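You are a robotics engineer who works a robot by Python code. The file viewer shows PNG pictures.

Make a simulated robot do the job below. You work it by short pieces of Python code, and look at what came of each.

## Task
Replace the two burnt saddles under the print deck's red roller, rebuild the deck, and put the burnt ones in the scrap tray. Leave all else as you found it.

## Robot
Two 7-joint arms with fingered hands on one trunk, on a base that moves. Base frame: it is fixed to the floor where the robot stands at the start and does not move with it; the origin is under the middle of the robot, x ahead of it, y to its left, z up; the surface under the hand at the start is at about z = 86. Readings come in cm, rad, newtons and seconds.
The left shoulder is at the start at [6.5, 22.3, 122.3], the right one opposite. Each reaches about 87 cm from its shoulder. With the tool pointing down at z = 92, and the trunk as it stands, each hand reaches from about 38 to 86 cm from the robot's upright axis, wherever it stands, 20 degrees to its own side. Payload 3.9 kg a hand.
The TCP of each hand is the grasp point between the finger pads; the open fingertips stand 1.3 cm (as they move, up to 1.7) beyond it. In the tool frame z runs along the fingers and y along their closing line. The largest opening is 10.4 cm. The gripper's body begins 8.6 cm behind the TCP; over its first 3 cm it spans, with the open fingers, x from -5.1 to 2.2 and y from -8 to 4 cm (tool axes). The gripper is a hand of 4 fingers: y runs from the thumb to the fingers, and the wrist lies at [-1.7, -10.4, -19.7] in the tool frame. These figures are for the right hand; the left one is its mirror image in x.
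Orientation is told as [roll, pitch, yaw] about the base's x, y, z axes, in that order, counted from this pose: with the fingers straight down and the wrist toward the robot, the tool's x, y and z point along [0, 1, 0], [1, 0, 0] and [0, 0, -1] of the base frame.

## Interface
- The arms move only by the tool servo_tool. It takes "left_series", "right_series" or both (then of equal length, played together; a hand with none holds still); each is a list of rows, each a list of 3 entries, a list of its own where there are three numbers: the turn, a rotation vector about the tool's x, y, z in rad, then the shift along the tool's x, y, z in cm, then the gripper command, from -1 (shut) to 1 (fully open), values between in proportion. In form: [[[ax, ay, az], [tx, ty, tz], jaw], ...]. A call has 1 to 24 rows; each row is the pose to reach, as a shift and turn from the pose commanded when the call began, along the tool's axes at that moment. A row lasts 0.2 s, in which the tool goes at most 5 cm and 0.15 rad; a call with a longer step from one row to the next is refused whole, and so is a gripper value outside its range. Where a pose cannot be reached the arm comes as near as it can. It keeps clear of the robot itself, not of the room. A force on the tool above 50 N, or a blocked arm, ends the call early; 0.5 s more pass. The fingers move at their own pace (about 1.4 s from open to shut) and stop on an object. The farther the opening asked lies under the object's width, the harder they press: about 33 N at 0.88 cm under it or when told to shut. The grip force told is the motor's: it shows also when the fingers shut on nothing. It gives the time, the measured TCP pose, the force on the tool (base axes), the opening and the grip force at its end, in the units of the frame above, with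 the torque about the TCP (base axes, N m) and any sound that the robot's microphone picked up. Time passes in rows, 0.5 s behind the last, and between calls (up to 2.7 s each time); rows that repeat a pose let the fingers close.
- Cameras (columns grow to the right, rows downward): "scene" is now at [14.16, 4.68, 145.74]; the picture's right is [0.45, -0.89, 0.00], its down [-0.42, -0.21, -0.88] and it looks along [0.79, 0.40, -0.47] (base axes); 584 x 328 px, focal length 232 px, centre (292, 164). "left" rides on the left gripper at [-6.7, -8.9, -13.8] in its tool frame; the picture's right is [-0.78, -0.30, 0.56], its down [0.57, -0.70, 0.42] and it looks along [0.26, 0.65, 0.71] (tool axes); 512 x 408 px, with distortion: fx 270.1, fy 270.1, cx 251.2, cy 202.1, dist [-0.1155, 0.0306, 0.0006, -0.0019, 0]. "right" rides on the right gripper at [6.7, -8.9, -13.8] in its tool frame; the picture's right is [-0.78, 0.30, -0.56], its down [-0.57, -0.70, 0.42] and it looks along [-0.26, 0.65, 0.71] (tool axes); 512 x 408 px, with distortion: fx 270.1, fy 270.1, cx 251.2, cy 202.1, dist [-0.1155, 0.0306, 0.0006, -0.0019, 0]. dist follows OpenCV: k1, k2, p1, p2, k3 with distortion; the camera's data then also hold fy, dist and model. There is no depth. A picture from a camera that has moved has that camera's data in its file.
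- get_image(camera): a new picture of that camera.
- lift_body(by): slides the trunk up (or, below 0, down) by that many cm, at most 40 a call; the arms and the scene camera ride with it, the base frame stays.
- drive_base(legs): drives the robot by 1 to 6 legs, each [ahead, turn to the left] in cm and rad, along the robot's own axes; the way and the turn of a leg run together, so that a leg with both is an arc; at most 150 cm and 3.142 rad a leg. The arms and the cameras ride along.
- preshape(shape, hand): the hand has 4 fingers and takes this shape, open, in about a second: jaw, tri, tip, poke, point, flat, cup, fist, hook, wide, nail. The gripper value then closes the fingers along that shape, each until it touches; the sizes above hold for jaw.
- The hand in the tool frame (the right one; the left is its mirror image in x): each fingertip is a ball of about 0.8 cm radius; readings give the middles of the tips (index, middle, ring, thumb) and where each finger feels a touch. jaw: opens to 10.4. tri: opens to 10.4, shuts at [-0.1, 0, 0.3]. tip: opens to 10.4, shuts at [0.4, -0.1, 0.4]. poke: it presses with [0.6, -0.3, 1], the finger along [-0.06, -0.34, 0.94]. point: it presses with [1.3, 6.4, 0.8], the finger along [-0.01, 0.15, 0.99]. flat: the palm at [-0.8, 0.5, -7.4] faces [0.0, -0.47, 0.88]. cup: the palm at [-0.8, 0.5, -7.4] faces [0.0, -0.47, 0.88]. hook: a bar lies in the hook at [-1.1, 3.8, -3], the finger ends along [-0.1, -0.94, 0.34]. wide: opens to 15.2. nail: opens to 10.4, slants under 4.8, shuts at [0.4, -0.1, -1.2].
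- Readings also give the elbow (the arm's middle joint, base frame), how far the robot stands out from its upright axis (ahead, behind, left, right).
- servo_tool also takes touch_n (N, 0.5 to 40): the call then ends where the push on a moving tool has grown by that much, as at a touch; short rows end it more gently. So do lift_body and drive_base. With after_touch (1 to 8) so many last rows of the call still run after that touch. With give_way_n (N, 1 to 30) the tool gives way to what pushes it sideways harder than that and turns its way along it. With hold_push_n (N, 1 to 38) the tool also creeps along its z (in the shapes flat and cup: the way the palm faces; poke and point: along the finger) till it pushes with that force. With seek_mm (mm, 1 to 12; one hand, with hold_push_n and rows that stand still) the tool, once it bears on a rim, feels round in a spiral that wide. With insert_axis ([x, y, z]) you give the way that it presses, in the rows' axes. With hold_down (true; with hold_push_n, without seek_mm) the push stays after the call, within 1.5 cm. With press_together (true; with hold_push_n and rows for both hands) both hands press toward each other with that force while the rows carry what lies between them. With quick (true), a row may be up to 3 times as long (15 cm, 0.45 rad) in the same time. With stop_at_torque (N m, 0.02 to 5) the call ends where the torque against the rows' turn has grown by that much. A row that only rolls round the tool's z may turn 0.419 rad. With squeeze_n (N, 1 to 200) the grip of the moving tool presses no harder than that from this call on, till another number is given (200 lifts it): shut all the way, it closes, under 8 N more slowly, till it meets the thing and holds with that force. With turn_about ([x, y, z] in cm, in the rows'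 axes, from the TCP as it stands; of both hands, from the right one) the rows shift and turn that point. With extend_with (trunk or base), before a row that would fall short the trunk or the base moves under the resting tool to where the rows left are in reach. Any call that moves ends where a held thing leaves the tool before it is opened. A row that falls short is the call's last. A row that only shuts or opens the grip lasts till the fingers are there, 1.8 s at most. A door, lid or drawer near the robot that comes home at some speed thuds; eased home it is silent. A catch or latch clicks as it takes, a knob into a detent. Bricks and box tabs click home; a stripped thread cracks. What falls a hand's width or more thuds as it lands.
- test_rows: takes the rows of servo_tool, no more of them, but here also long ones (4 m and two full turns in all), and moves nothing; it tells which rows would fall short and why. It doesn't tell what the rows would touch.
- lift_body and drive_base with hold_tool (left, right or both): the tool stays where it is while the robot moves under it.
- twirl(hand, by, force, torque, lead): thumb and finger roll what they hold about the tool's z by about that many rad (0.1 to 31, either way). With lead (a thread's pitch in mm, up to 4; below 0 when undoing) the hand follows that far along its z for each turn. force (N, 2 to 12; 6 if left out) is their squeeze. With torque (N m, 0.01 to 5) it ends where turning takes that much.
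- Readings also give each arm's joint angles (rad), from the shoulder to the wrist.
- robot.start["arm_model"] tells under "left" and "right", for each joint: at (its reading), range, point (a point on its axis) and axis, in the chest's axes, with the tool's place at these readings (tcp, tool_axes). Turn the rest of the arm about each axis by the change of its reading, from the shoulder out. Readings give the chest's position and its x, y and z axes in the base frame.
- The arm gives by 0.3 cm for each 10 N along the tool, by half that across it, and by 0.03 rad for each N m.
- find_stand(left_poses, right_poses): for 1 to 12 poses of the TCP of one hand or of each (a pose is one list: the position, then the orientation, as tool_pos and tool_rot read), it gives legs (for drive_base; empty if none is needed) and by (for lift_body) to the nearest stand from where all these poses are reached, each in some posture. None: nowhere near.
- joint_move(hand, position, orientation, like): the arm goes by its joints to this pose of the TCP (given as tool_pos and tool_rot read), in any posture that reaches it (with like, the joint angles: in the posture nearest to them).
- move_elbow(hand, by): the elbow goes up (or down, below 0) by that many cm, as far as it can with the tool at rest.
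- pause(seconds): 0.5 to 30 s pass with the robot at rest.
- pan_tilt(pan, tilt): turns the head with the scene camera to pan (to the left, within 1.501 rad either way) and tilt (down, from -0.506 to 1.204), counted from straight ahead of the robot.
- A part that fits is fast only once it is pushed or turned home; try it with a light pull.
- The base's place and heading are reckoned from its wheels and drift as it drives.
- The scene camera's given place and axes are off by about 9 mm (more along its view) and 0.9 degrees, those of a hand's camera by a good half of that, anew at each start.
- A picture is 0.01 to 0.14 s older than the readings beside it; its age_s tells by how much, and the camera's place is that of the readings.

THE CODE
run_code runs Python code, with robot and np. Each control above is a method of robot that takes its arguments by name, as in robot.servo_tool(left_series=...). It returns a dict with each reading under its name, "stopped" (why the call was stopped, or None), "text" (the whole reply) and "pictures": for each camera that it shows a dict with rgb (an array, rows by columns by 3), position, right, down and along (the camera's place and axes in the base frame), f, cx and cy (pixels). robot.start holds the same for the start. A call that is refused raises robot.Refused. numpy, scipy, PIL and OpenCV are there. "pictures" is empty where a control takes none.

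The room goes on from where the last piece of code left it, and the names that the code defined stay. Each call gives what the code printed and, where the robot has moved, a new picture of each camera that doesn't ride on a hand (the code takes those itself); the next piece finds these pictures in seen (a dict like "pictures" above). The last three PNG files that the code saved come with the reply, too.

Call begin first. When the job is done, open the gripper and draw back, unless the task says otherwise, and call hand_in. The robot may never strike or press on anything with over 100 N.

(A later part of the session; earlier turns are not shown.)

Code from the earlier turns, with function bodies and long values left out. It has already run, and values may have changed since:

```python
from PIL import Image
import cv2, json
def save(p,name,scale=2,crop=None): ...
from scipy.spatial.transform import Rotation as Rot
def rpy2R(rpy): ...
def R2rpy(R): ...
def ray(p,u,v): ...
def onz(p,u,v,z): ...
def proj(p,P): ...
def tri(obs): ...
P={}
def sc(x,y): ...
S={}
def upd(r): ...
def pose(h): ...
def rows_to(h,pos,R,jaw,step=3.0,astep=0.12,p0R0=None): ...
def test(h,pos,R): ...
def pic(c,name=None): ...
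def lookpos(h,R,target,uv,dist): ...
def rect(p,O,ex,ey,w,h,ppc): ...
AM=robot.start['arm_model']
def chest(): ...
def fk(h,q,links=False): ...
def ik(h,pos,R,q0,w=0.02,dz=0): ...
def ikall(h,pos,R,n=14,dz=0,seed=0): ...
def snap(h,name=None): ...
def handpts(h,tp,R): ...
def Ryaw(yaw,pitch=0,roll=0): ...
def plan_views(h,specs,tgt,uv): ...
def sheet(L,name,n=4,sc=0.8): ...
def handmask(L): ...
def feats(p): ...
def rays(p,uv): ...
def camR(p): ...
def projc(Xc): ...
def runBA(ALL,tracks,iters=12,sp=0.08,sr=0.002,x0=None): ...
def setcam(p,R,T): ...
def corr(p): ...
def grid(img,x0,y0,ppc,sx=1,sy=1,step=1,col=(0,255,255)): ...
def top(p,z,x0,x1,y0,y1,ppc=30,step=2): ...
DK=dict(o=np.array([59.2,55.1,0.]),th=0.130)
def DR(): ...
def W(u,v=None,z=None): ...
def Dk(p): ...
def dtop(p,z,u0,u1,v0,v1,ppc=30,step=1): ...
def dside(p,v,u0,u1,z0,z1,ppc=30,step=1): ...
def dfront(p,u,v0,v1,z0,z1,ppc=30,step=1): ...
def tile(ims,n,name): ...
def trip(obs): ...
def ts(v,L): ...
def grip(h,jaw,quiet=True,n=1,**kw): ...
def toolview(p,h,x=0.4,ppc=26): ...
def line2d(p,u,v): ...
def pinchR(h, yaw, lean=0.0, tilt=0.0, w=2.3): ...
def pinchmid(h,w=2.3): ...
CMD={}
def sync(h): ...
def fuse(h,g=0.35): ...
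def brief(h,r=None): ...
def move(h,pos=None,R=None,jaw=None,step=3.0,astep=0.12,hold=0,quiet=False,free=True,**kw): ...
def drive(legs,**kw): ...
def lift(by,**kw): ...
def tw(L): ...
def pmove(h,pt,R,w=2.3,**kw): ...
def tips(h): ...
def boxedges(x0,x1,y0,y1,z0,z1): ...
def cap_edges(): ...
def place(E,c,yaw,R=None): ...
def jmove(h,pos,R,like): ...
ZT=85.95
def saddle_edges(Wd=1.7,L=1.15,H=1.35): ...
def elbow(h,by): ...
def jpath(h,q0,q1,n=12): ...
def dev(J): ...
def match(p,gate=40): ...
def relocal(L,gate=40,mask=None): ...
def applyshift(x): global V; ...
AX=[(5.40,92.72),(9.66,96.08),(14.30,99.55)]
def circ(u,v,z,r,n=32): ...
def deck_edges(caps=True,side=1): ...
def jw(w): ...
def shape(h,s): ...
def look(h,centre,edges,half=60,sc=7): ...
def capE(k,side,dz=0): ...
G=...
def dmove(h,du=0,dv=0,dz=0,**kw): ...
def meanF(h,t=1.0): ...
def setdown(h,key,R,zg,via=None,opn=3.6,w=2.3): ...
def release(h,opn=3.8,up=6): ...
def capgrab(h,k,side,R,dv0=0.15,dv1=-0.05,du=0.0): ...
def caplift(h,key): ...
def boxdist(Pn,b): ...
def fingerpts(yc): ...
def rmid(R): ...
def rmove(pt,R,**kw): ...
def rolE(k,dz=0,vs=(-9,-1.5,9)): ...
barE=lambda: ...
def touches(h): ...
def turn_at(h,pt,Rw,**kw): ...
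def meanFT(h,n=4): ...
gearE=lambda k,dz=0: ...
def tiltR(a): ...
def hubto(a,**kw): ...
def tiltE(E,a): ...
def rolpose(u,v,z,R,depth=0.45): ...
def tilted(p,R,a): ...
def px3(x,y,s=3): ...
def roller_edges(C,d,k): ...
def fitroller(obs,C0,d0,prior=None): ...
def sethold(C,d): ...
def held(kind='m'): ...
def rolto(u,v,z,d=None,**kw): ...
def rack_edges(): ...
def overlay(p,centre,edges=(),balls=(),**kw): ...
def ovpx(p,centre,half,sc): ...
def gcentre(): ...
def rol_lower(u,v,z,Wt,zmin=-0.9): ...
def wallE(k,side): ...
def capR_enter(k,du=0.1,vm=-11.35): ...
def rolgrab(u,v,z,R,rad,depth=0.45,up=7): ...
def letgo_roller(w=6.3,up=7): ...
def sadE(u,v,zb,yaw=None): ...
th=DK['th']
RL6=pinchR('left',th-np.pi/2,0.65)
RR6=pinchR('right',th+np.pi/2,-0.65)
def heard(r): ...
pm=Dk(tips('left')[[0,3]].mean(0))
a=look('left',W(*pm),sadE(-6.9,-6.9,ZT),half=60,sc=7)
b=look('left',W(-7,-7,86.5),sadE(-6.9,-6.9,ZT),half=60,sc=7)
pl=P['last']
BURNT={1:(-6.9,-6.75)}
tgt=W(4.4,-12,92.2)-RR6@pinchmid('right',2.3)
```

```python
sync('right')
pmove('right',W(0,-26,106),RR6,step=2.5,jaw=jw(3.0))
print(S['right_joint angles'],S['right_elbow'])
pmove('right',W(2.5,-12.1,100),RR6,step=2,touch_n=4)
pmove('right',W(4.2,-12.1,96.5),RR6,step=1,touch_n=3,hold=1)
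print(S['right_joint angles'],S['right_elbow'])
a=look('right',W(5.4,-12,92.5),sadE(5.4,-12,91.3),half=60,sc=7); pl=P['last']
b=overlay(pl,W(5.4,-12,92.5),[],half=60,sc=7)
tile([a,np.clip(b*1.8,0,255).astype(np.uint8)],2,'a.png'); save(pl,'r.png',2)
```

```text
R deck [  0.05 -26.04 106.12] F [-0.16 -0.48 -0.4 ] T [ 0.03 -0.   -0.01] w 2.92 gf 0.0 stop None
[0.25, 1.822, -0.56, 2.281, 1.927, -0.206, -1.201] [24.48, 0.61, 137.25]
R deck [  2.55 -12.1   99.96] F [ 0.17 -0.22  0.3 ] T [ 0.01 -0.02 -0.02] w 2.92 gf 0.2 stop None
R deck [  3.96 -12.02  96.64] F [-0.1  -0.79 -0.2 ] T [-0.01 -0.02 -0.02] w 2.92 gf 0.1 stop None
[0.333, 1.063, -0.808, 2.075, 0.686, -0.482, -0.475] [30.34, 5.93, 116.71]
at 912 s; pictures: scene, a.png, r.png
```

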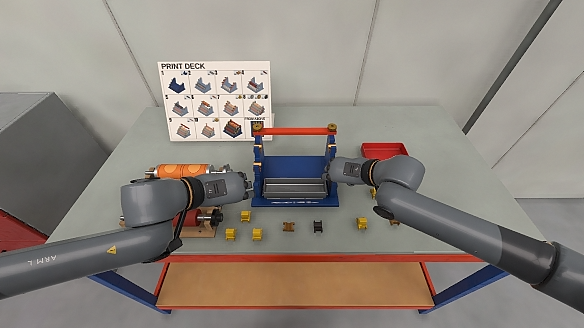

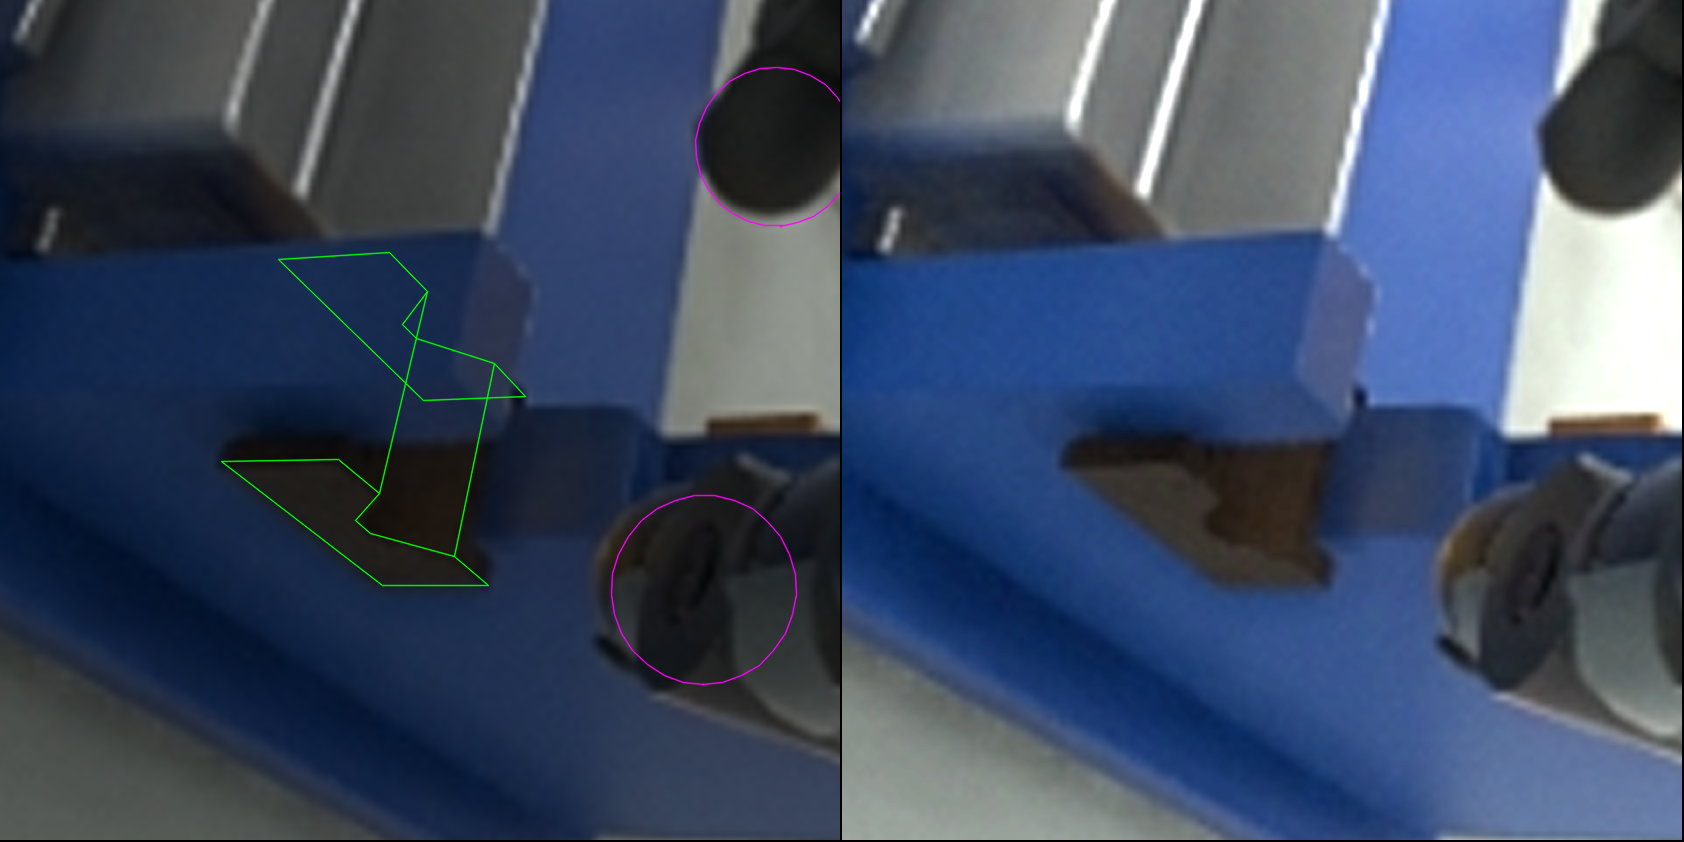

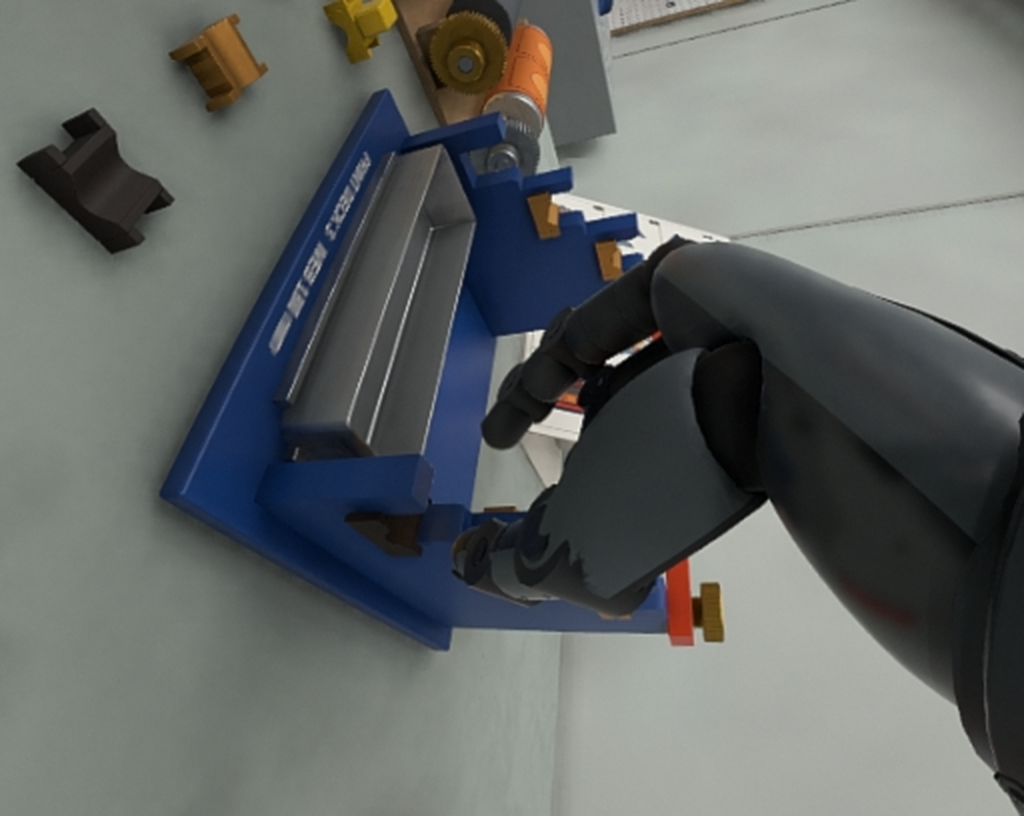

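```python
r=pmove('right',W(4.4,-12.1,93.2),RR6,step=0.4,touch_n=2.5,hold=1)
if not r['stopped']:
    r=pmove('right',W(4.4,-12.05,92.25),RR6,step=0.12,touch_n=2.0,hold=2); print(Dk(tips('right'))[[0,3]],touches('right'))
if not r['stopped']:
    r=pmove('right',W(4.4,-11.95,92.2),RR6,step=0.05,hold=2,jaw=jw(2.5),touch_n=2.0); print(Dk(tips('right'))[[0,3]],touches('right'))
    grip('right',-1,squeeze_n=8,n=6); brief('right'); print(Dk(tips('right'))[[0,3]],touches('right'))
    print(meanFT('right',2))
a=look('right',W(5.4,-12,92.5),sadE(5.4,-12,91.3),half=60,sc=7); pl=P['last']
b=overlay(pl,W(5.4,-12,92.5),[],half=60,sc=7)
tile([a,np.clip(b*1.8,0,255).astype(np.uint8)],2,'a.png')
```

```text
R deck [  4.36 -12.16  93.28] F [ 1.   -0.83  0.4 ] T [-0.   -0.01  0.03] w 2.92 gf 0.0 stop None
R deck [  4.26 -12.05  92.22] F [-0.5   0.06  1.3 ] T [-0.02  0.   -0.01] w 2.92 gf 0.1 stop None right_mean force: [0.2, -0.14, 0.24]
[[  4.31  -9.78  92.2 ]
 [  4.11 -14.45  92.14]] None
R deck [  4.43 -11.92  92.18] F [-0.7  -0.72  0.  ] T [-0.02  0.02  0.01] w 2.61 gf 0.1 stop None right_mean force: [-0.46, -0.11, -0.2]
[[  4.56  -9.99  92.17]
 [  4.38 -14.09  92.11]] None
R deck [  4.44 -11.93  92.16] F [ 0.34  0.26 -0.2 ] T [-0.02  0.01 -0.01] w 2.1 gf 8.3 stop None right_mean force: [-0.03, -0.32, -0.07] right_touch: [[0.69, 1.03, 0.35], -, -, [0.15, -1.19, 0.36]]
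[[  4.45 -10.3   92.07]
 [  4.41 -13.94  92.23]] [[4.44, -10.87, 92.15], None, None, [4.47, -13.16, 92.15]]
(array([ 0.05, -0.58, -0.08]), array([-1.9,  1.2, -2. ]))
at 922 s; pictures: scene, a.png
```

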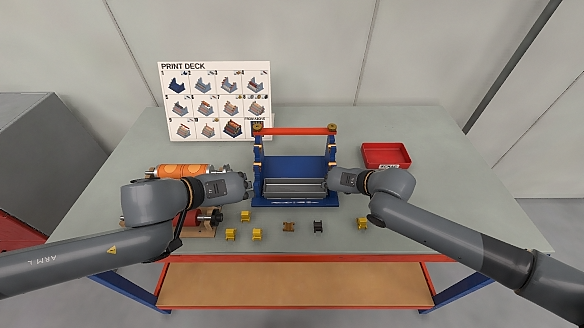

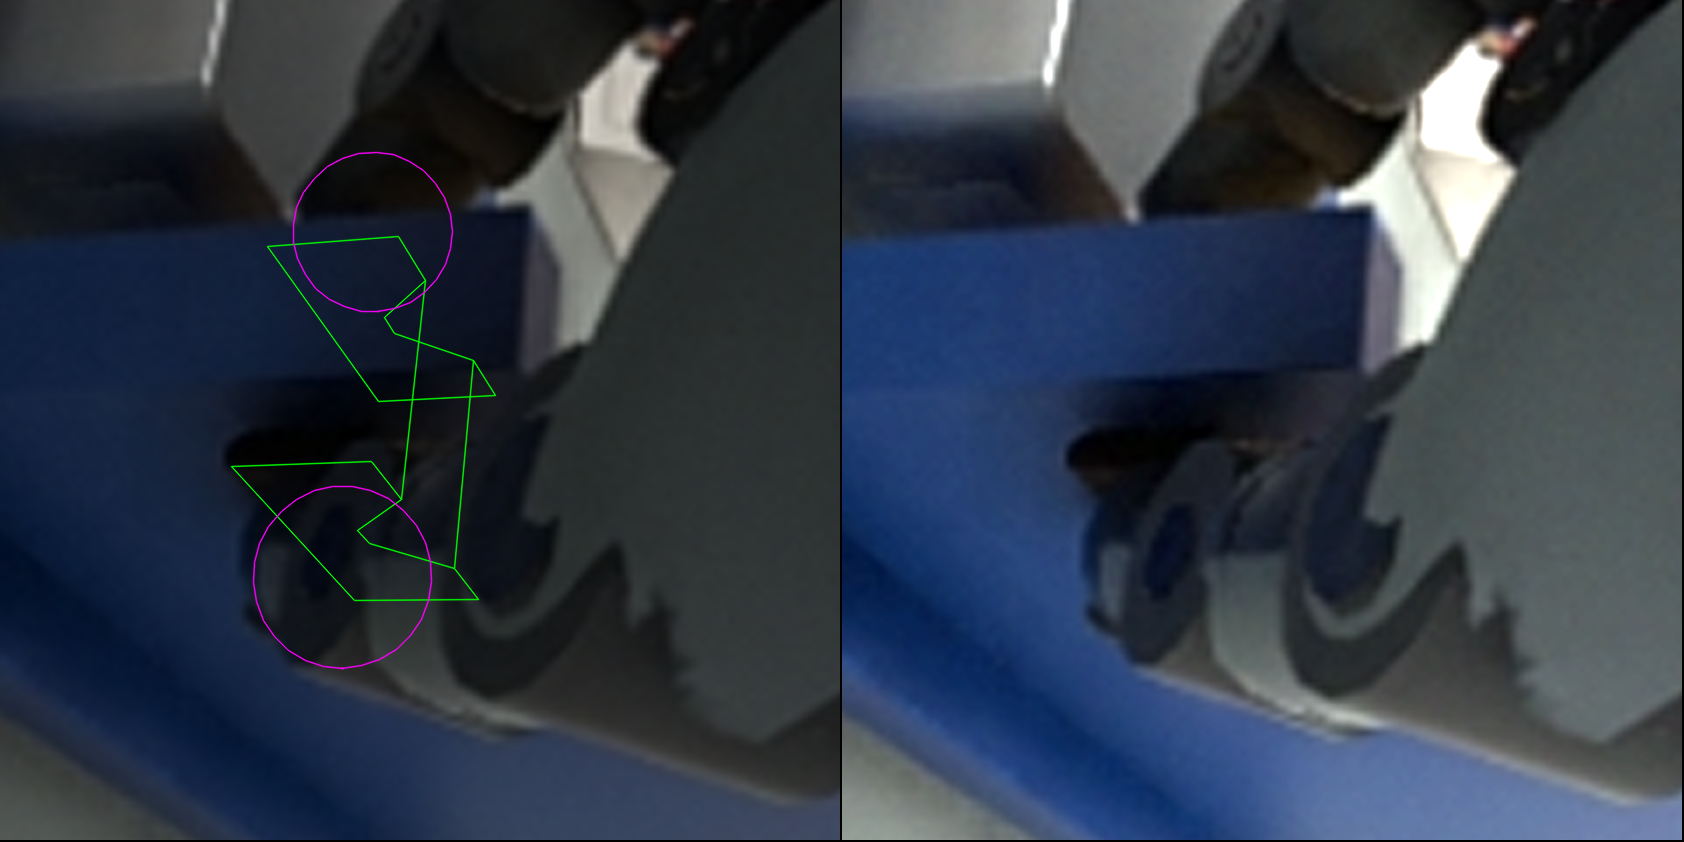

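```python
G[('sad',-1)]=(CMD['right'][0].copy(),CMD['right'][1].copy())
r=dmove('right',dz=0.8,step=0.1,touch_n=4,hold=2,free=False)
if not r['stopped']: r=dmove('right',dz=2.6,step=0.25,touch_n=3.5,hold=2,free=False)
if not r['stopped']: r=dmove('right',du=-0.5,dz=1.5,step=0.5,touch_n=3.5,hold=2,free=False)
pm=Dk(tips('right')[[0,3]].mean(0)); print(pm)
a=look('right',W(*pm),sadE(pm[0]+1.0,pm[1],pm[2]-0.85),half=60,sc=7); pl=P['last']
b=overlay(pl,W(*pm),[],half=60,sc=7)
tile([a,np.clip(b*2.0,0,255).astype(np.uint8)],2,'a.png')
```

```text
R deck [  4.45 -12.03  92.96] F [ 0.69 -0.89 -1.3 ] T [-0.01  0.   -0.01] w 2.1 gf 8.3 stop None right_mean force: [0.05, -0.35, -0.8] right_touch: [[0.69, 1.07, 0.37], -, -, [0.1, -1.29, 0.27]]
R deck [  4.39 -11.72  95.56] F [-0.16 -0.48 -1.4 ] T [ 0.06  0.01 -0.02] w 2.07 gf 8.2 stop None right_mean force: [-0.3, -0.09, -0.66] right_touch: [[0.76, 1.25, 0.35], -, -, [0.06, -1.19, 0.35]]
R deck [  3.75 -11.96  97.16] F [0.46 0.45 0.  ] T [-0.01 -0.04 -0.03] w 2.07 gf 8.6 stop None right_mean force: [-0.16, 0.12, -0.38] right_touch: [[0.73, 1.19, 0.43], -, -, [0.07, -1.14, 0.35]]
[  3.76 -12.    97.24]
at 929 s; pictures: scene, a.png
```

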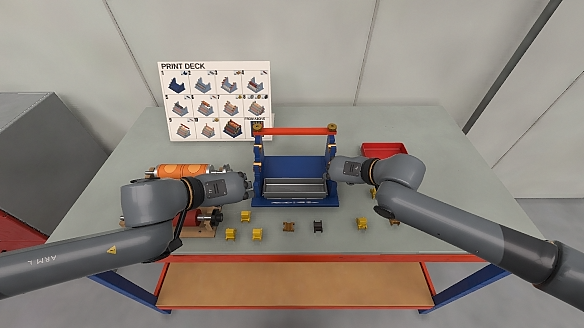

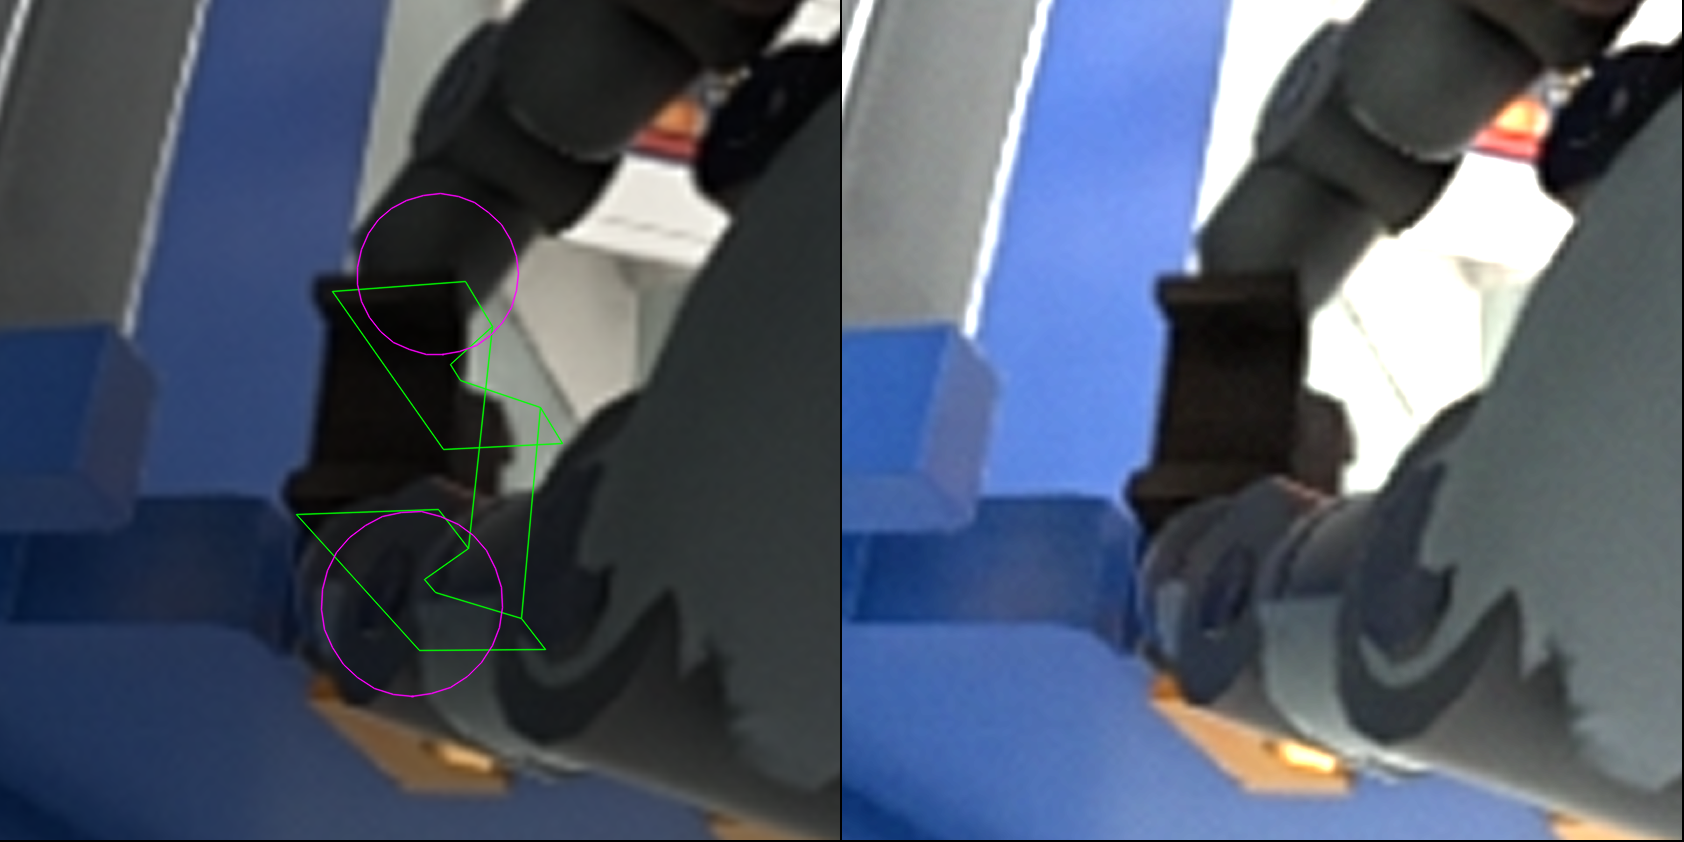

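```python
pmove('right',W(-2,-14,98.5),RR6,step=1.5,quiet=True)
print(test('right',W(2,-43,87)-RR6@pinchmid('right',2.3),RR6))
pmove('right',W(2,-43,97),RR6,step=2,quiet=True)
pmove('right',W(2,-43,88.3),RR6,step=1.2,touch_n=3,hold=1)
r=pmove('right',W(2,-43,86.5),RR6,step=0.1,touch_n=2.0,free=False)
print(Dk(tips('right'))[[0,3]],touches('right'))
pm=Dk(tips('right')[[0,3]].mean(0)); print(pm)
if pm[2]<87.4:
    dmove('right',dz=0.08,step=0.1,free=False,quiet=True)
    grip('right',jw(3.0),n=4); dmove('right',dz=4,step=0.8,quiet=True)
a=look('right',W(3,-43,86.5),sadE(3,-43,ZT),half=60,sc=7); pl=P['last']
Image.fromarray(a).save('a.png')
```

```text
every row is in reach
right fingertips at the last pose, as now bent (base frame): [[66.4, 14.0, 87.1], [64.2, 11.5, 92.9], [65.3, 10.9, 94.5], [66.8, 10.5, 87.3]]
R deck [  1.92 -43.03  88.36] F [ 0.02 -0.61  0.  ] T [-0.01  0.02  0.  ] w 2.07 gf 8.2 stop None right_touch: [[0.74, 1.18, 0.37], -, -, [0.14, -1.24, 0.29]]
R deck [  2.   -42.95  87.  ] F [0.03 1.   0.2 ] T [-0.02 -0.03  0.  ] w 2.08 gf 8.2 stop stopped in row 16 (right hand): the force on the tool changed by as much as was asked; the commanded pose now lies on the row's line, as far along as the tool got stopped in row 16 (right hand): the force on the tool changed by as much as was asked; the commanded pose now lies on the row's line, as far along as the tool got right_touch: [[0.75, 1.16, 0.54], -, -, [0.21, -1.19, 0.33]]
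[[  2.06 -41.35  86.97]
 [  1.92 -44.75  87.19]] [[2.1, -41.75, 86.82], None, None, [1.97, -44.16, 86.98]]
[  1.99 -43.05  87.08]
at 946 s; pictures: scene, a.png
```

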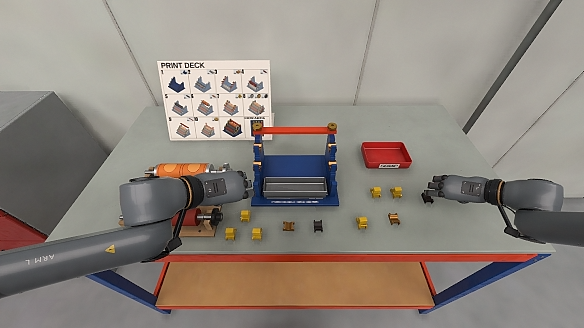

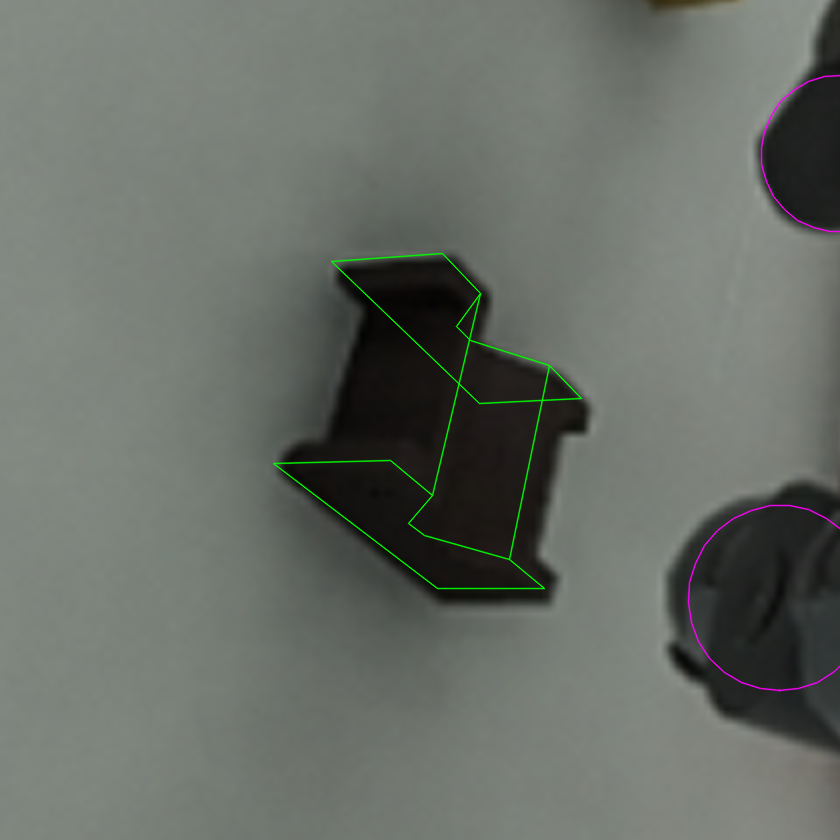

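```python
BURNT[-1]=(3.05,-43.05)
from scipy.optimize import minimize
def bx(x0,x1,y0,y1,z0,z1): return np.array([[x,y,z] for x in(x0,x1) for y in(y0,y1) for z in(z0,z1)],float)
def sadparts():
    Pp=[bx(-1.2,1.2,-1.15,1.15,0,0.69)]
    for s in(-1,1):
        Pp.append(np.array([[s*x,y,z] for x,z in[(0.17,0.69),(0.85,1.35),(1.2,1.35),(1.2,0.69)] for y in(-1.15,1.15)]))
        for t in(-1,1): Pp.append(bx(s*1.2,s*1.7,t*0.82,t*1.15,0,1.35))
    return Pp
SADP=sadparts()
def render(p,parts,c,Rm,x0,y0,n,ss=4):
    M=np.zeros((n*ss,n*ss),np.uint8)
    for V in parts:
        uv=proj(p,c+V@Rm.T); q=((uv-[x0,y0]+0.5)*ss-0.5)*16
        cv2.fillConvexPoly(M,cv2.convexHull(q.astype(np.int32)),255,cv2.LINE_AA,4)
    return cv2.resize(M,(n,n),interpolation=cv2.INTER_AREA)/255.
def colmask(rgb,kind):
    a=rgb.astype(float); s=a.sum(2)+30
    if kind=='bronze': return np.clip(((a[...,0]-a[...,2])/s-0.07)/0.08,0,1)
    if kind=='yellow': return np.clip(((a[...,0]-a[...,2])/s-0.1)/0.15,0,1)
    if kind=='dark':
        g=a.mean(2); return np.clip((0.5-g/np.percentile(g,80))/0.15,0,1)
def fitpart(p,parts,u,v,yaw,kind,z=None,half=45,sc=8,edges=None):
    z=ZT if z is None else z
    c=proj(p,W(u,v,z+0.8))[0]; x0=int(c[0]-half); y0=int(c[1]-half); n=2*half
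    pad=cv2.copyMakeBorder(p['rgb'],200,200,200,200,cv2.BORDER_REPLICATE)
    m=colmask(pad[y0+200:y0+200+n,x0+200:x0+200+n],kind)
    nl,lab,st,ce=cv2.connectedComponentsWithStats((m>0.3).astype(np.uint8))
    k=1+np.argmax([st[i,4]/(1+np.linalg.norm(ce[i]-half)/15) for i in range(1,nl)]); m=m*cv2.dilate((lab==k).astype(np.uint8),np.ones((3,3),np.uint8))
    f=lambda x: ((render(p,parts,W(x[0],x[1],z),Rot.from_euler('z',DK['th']+x[2]).as_matrix(),x0,y0,n)-m)**2).sum()
    x=np.array([u,v,yaw],float)
    for sz in (0.6,0.15):
        s=minimize(f,x,method='Nelder-Mead',options=dict(initial_simplex=np.vstack([x,x+[sz,0,0],x+[0,sz,0],x+[0,0,sz/3]]),xatol=0.003,fatol=0.01)); x=s.x
    print('fit',x.round(3),'err',round(s.fun/m.sum(),3))
    E=place(edges if edges is not None else saddle_edges(),W(x[0],x[1],z),DK['th']+x[2])
    return x,overlay(p,W(x[0],x[1],z+0.8),E,half=half,sc=sc)
dmove('right',dz=5,step=2,quiet=True)
pmove('right',W(-5,-29,96),RR6,step=2,quiet=True)
pmove('right',W(-5,-29,91.5),RR6,step=1.5,touch_n=3,hold=1)
p=corr(snap('right')); x1,im=fitpart(p,SADP,-4,-29,0,'bronze'); Image.fromarray(im).save('a.png'); save(p,'r.png',2)
```

```text
R deck [ -5.01 -29.06  91.53] F [-0.47 -0.55  0.3 ] T [ 0.03 -0.02  0.01] w 3.07 gf 0.0 stop None
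fit [ -4.63 -30.05   0.01] err 0.022
at 952 s; pictures: scene, a.png, r.png
```

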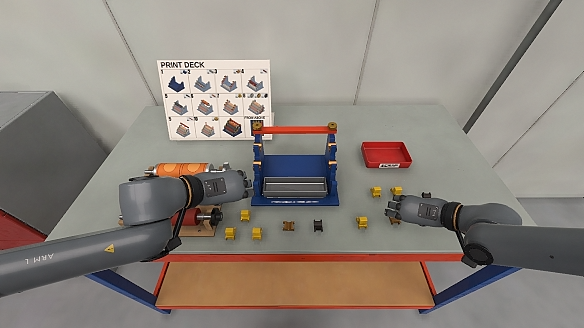

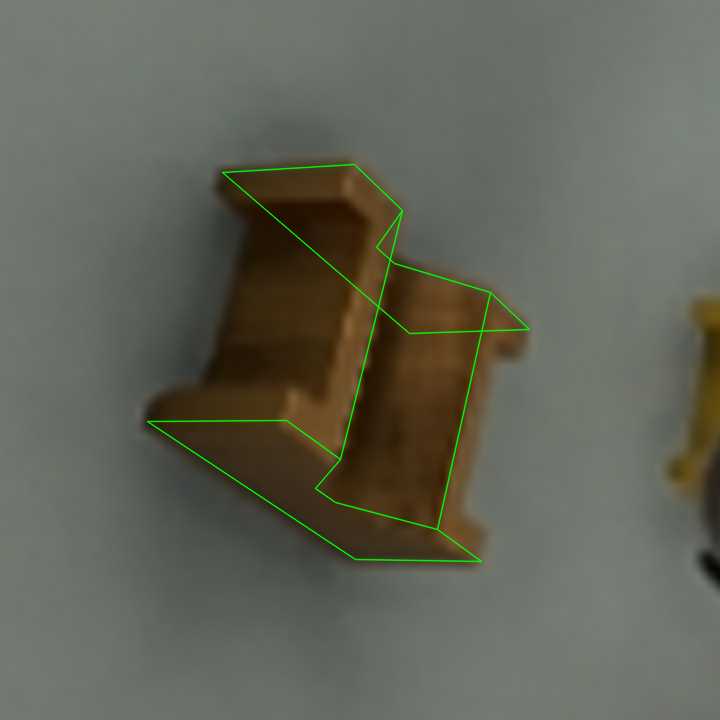

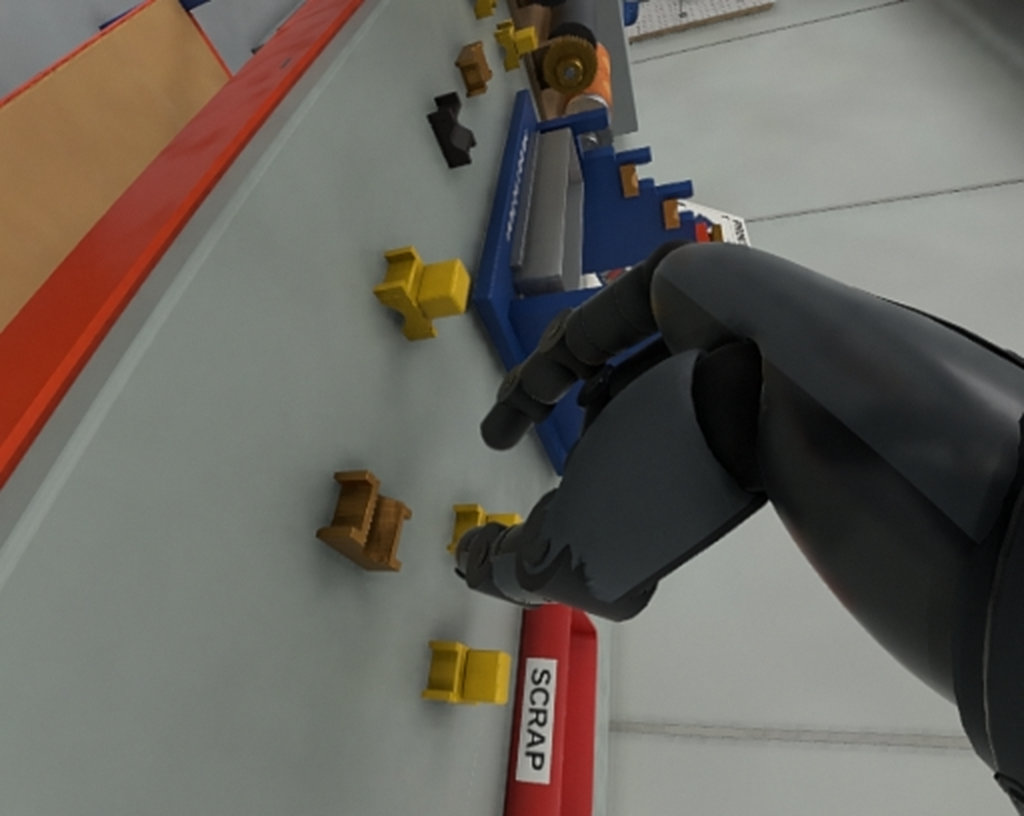

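```python
def sadpick(h,R,u,v,off=1.08):
    sg=1 if h=='left' else -1
    pmove(h,W(u-off,v+0.12*sg,ZT+3.5),R,step=1,jaw=jw(3.0),quiet=True)
    r=pmove(h,W(u-off,v+0.12*sg,ZT+1.5),R,step=0.4,touch_n=2.5,hold=1)
    if r['stopped']: print(touches(h)); return False
    r=pmove(h,W(u-off,v-0.02*sg,ZT+1.5),R,step=0.4,jaw=jw(2.65),hold=2,quiet=True)
    r=pmove(h,W(u-off,v-0.04*sg,ZT+0.7),R,step=0.06,touch_n=1.8,free=False,quiet=True); print(Dk(tips(h))[[0,3]],touches(h))
    grip(h,-1,squeeze_n=8,n=6); brief(h); print(Dk(tips(h))[[0,3]],touches(h)); print(meanFT(h,1))
    return True
sadpick('right',RR6,x1[0],x1[1])
a=look('right',W(x1[0],x1[1],86.7),sadE(x1[0],x1[1],ZT),half=60,sc=7); pl=P['last']
b=overlay(pl,W(x1[0],x1[1],86.7),[],half=60,sc=7)
tile([a,np.clip(b*1.6,0,255).astype(np.uint8)],2,'a.png')
```

```text
R deck [ -5.73 -30.18  87.34] F [-0.3  -0.77 -0.2 ] T [-0.02 -0.04  0.02] w 3.07 gf 0.1 stop None
[[ -5.62 -27.89  87.06]
 [ -5.8  -32.16  87.14]] [None, None, None, [-5.54, -32.48, 86.05]]
R deck [ -5.68 -29.92  87.09] F [0.11 0.09 0.7 ] T [0.   0.   0.02] w 1.88 gf 7.5 stop None right_mean force: [-0.07, -0.25, 0.27] right_touch: [[0.65, 1.09, 0.43], -, -, [0.1, -1.11, 0.27]]
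[[ -5.59 -28.23  87.14]
 [ -5.58 -31.83  87.24]] [[-5.58, -28.82, 87.04], None, None, [-5.65, -31.08, 87.19]]
(array([-0.13, -0.28, -0.43]), array([ 3.6, -3.5, -1. ]))
at 961 s; pictures: scene, a.png
```

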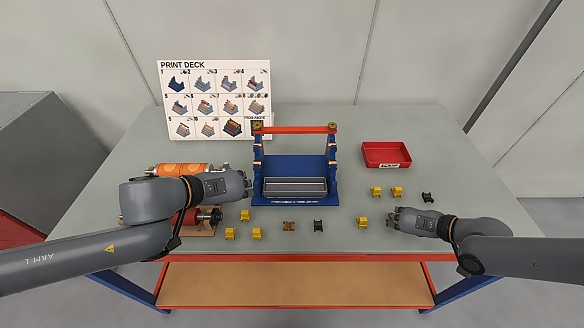

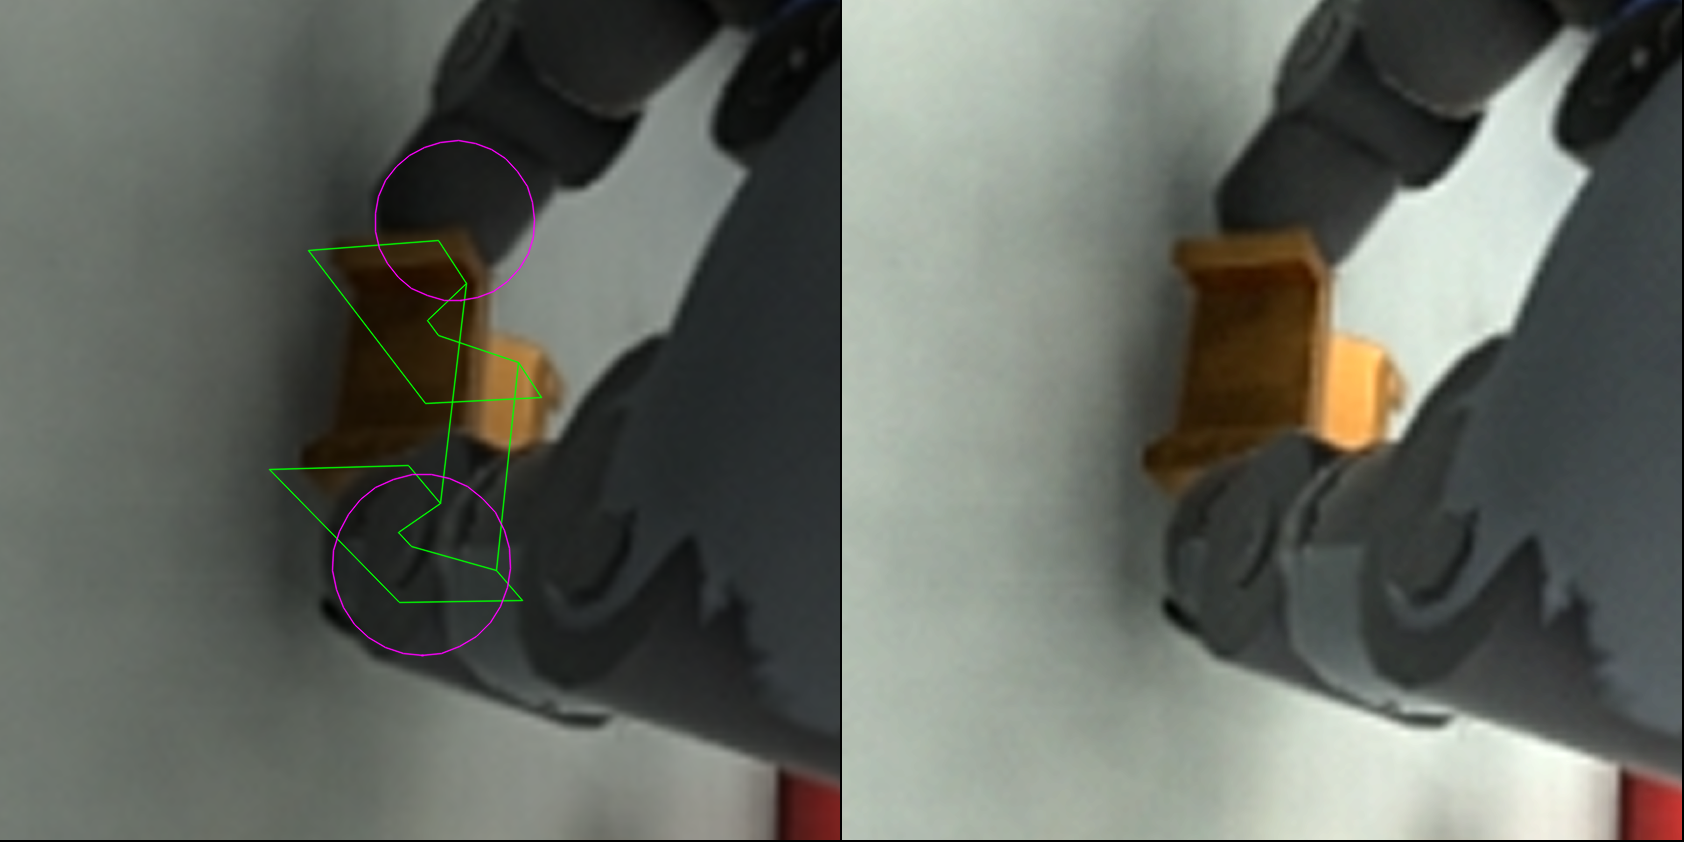

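```python
r=dmove('right',dz=0.6,step=0.15,hold=2,free=False)
r=dmove('right',dz=2.6,step=0.5,hold=2)
print(touches('right'))
pm=Dk(tips('right')[[0,3]].mean(0)); print(pm)
a=look('right',W(*pm),sadE(pm[0]+1.08,pm[1]+0.08,pm[2]-1.1),half=40,sc=11); pl=P['last']
b=overlay(pl,W(*pm),[],half=40,sc=11); pxf=ovpx(pl,W(*pm),40,11)
tile([a,np.clip(b*1.6,0,255).astype(np.uint8)],2,'a.png')
```

```text
R deck [ -5.69 -30.06  87.74] F [-0.38  0.96  0.1 ] T [0.01 0.03 0.02] w 1.88 gf 7.6 stop None right_mean force: [0.26, 0.06, -0.88] right_touch: [[0.68, 1.1, 0.42], -, -, [0.09, -1.22, 0.27]]
R deck [ -5.77 -30.02  90.27] F [0.57 1.34 0.  ] T [ 0.01  0.01 -0.05] w 1.88 gf 7.8 stop None right_mean force: [-0.32, 0.07, -0.54] right_touch: [[0.72, 1.08, 0.38], -, -, [0.04, -1.16, 0.34]]
[[-5.76, -28.91, 90.22], None, None, [-5.66, -31.25, 90.35]]
[ -5.71 -30.12  90.3 ]
at 964 s; pictures: scene, a.png
```

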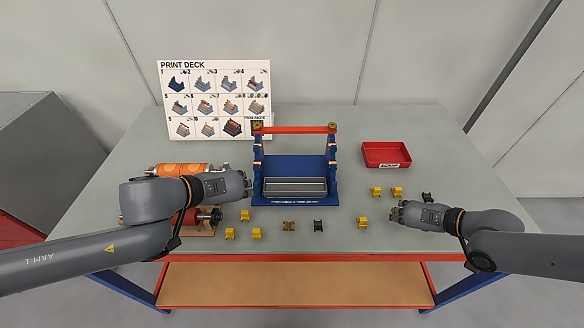

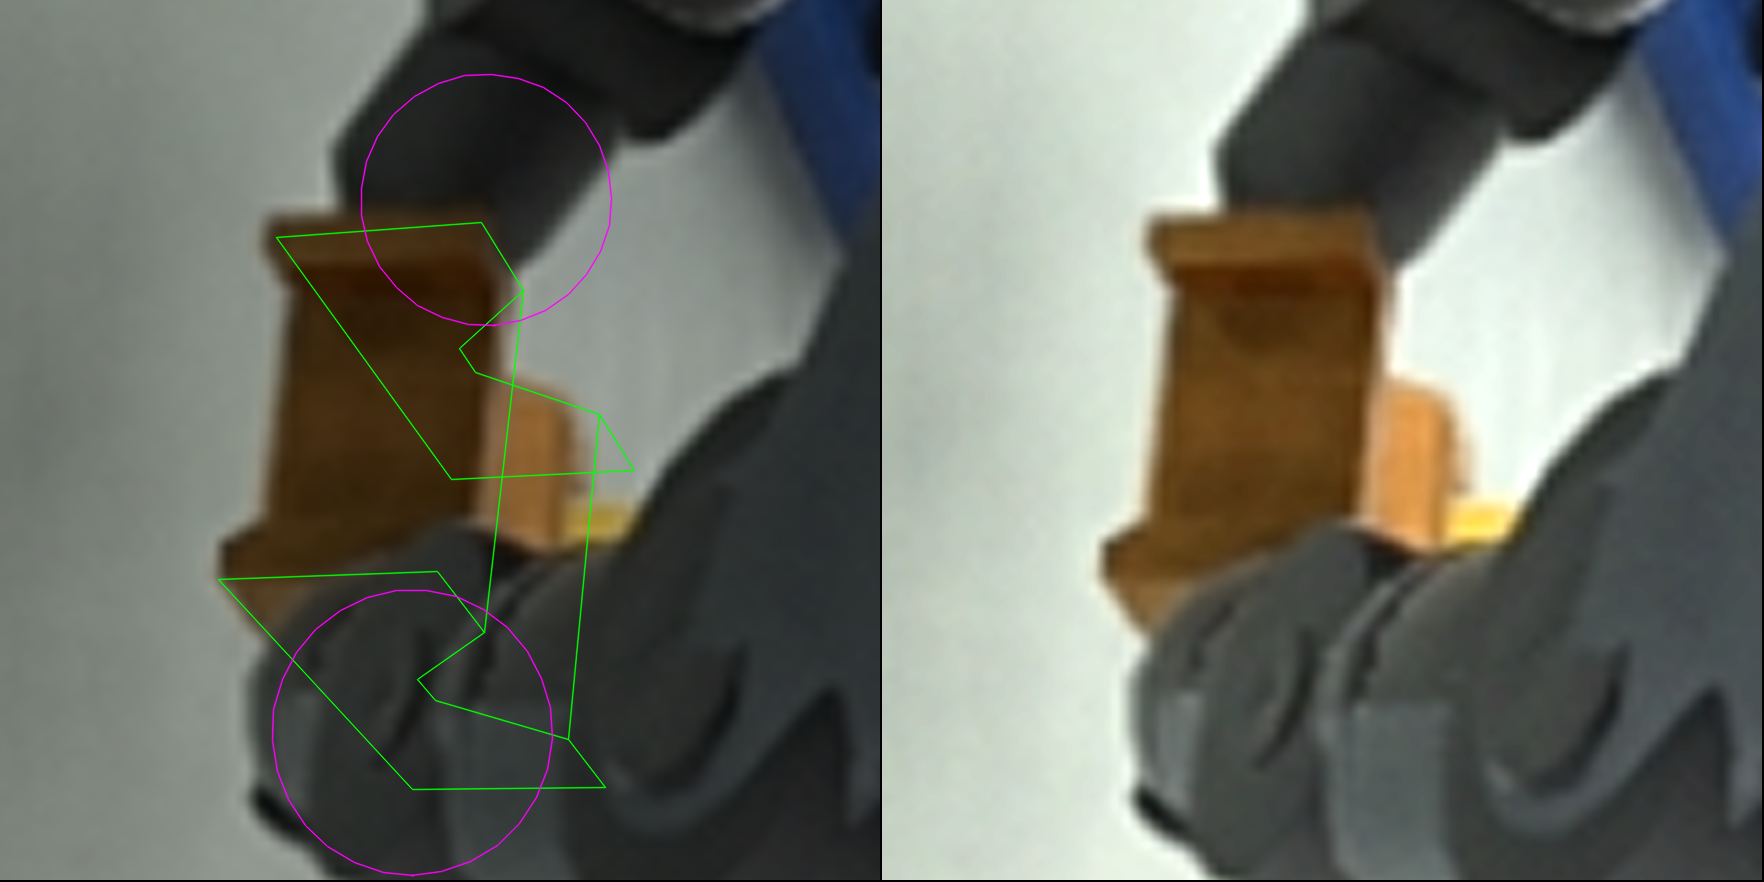

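```python
def fitheld(p,h,parts,c0,R0,kind,half=42,sc=10,edges=None,sig=(0.4,0.1,0.4,0.06,0.3,0.06),th_dark=0.5):
    c=proj(p,c0+R0@[0,0,0.8])[0]; x0=int(c[0]-half); y0=int(c[1]-half); n=2*half
    im=p['rgb'][y0:y0+n,x0:x0+n]; m=colmask(im,kind)
    nl,lab,st,ce=cv2.connectedComponentsWithStats((m>0.3).astype(np.uint8))
    k=1+np.argmax([st[i,4]/(1+np.linalg.norm(ce[i]-half)/10) for i in range(1,nl)]); own=cv2.dilate((lab==k).astype(np.uint8),np.ones((3,3),np.uint8)); oth=(m>0.3)&(own==0); m=m*own
    ti,tt=proj(p,tips(h)[[0,3]])-[x0,y0]; Y,X=np.mgrid[:n,:n]
    a=im.astype(float); neutral=(np.abs(a[...,0]-a[...,2])/(a.sum(2)+30)<0.09)&(a.mean(2)<FD[0])
    near=np.hypot(X-tt[0],Y-tt[1])<np.hypot(X-ti[0],Y-ti[1])
    ign=cv2.dilate((neutral&near).astype(np.uint8),np.ones((3,3),np.uint8))>0
    wgt=1.0-(ign|oth); D=DR(); sig=np.array(sig)
    def un(x): return c0+D@x[:3],Rot.from_rotvec(D@x[3:]).as_matrix()@R0
    def f(y):
        x=y*sig; return np.r_[((render(p,parts,*un(x),x0,y0,n)-m)*wgt).ravel(),y*1.5]
    y=np.zeros(6)
    for ds in (0.3,0.15,0.08):
        for it in range(4):
            r0=f(y); J=np.array([(f(y+ds*e)-f(y-ds*e))/(2*ds) for e in np.eye(6)]).T
            dy=-np.linalg.lstsq(J,r0,rcond=None)[0]
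            for s_ in (1,0.5,0.25):
                if (f(y+s_*dy)**2).sum()<(r0**2).sum(): y=y+s_*dy; break
    C,Rm=un(y*sig); print('held centre',Dk(C),'rot(u,v,z)',(Rot.from_matrix(Rm@D.T).as_rotvec()@D).round(3),'err',round((f(y)**2).sum()/m.sum(),3))
    ov=overlay(p,c0+R0@[0,0,0.8],place(edges if edges is not None else saddle_edges(),C,0,Rm),half=half,sc=sc)
    dbg=cv2.resize((np.dstack([m,wgt*0.5,render(p,parts,C,Rm,x0,y0,n)])*255).astype(np.uint8),None,fx=sc,fy=sc,interpolation=cv2.INTER_NEAREST)
    return C,Rm,ov,dbg
FD=[95]
RR7=pinchR('right',th+np.pi/2,-0.76)
pmove('right',W(-5,-29,97),RR6,step=1.5,quiet=True)
pmove('right',W(-1,-14,97.5),RR7,step=1.5,quiet=True)
pmove('right',W(4.3,-11.93,96.3),RR7,step=0.8,touch_n=3,hold=2)
p=corr(snap('right')); pm=Dk(tips('right')[[0,3]].mean(0)); print(pm,touches('right'))
C,Rm,ov,dbg=fitheld(p,'right',SADP,W(pm[0]+1.08,pm[1]+0.08,pm[2]-1.1),DR(),'bronze'); tile([ov,dbg],2,'a.png')
def slotE(k,side):
    u,z=AX[k]; E=[]
    prof=[(-2.3,-4),(-2.3,1.5),(-1.55,1.5),(-1.3,1.25),(-1.3,-1.37),(1.3,-1.37),(1.3,1.25),(1.55,1.5),(2.19,1.5),(2.19,4.9)]
    for v in (11.25,12.75):
        Q=[W(u+a,v*side,z+b) for a,b in prof]; E+=list(zip(Q,Q[1:]))
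    for a,b in prof[1:-1]: E.append((W(u+a,11.25*side,z+b),W(u+a,12.75*side,z+b)))
    return E
Image.fromarray(overlay(p,W(5.4,-12,94),slotE(0,-1)+place(saddle_edges(),C,0,Rm),half=65,sc=8)).save('b.png')
```

```text
R deck [  4.25 -11.85  96.42] F [-0.06 -0.5  -0.5 ] T [-0.01 -0.02  0.01] w 1.88 gf 8.4 stop None right_mean force: [0.34, 0.01, -0.95] right_touch: [[0.72, 1.16, 0.43], -, -, [0.09, -1.24, 0.35]]
[  4.29 -11.95  96.46] [[4.22, -10.69, 96.34], None, None, [4.22, -13.15, 96.51]]
held centre [  5.37 -11.83  95.23] rot(u,v,z) [-0.03  0.06  0.  ] err 0.02
at 972 s; pictures: scene, a.png, b.png
```

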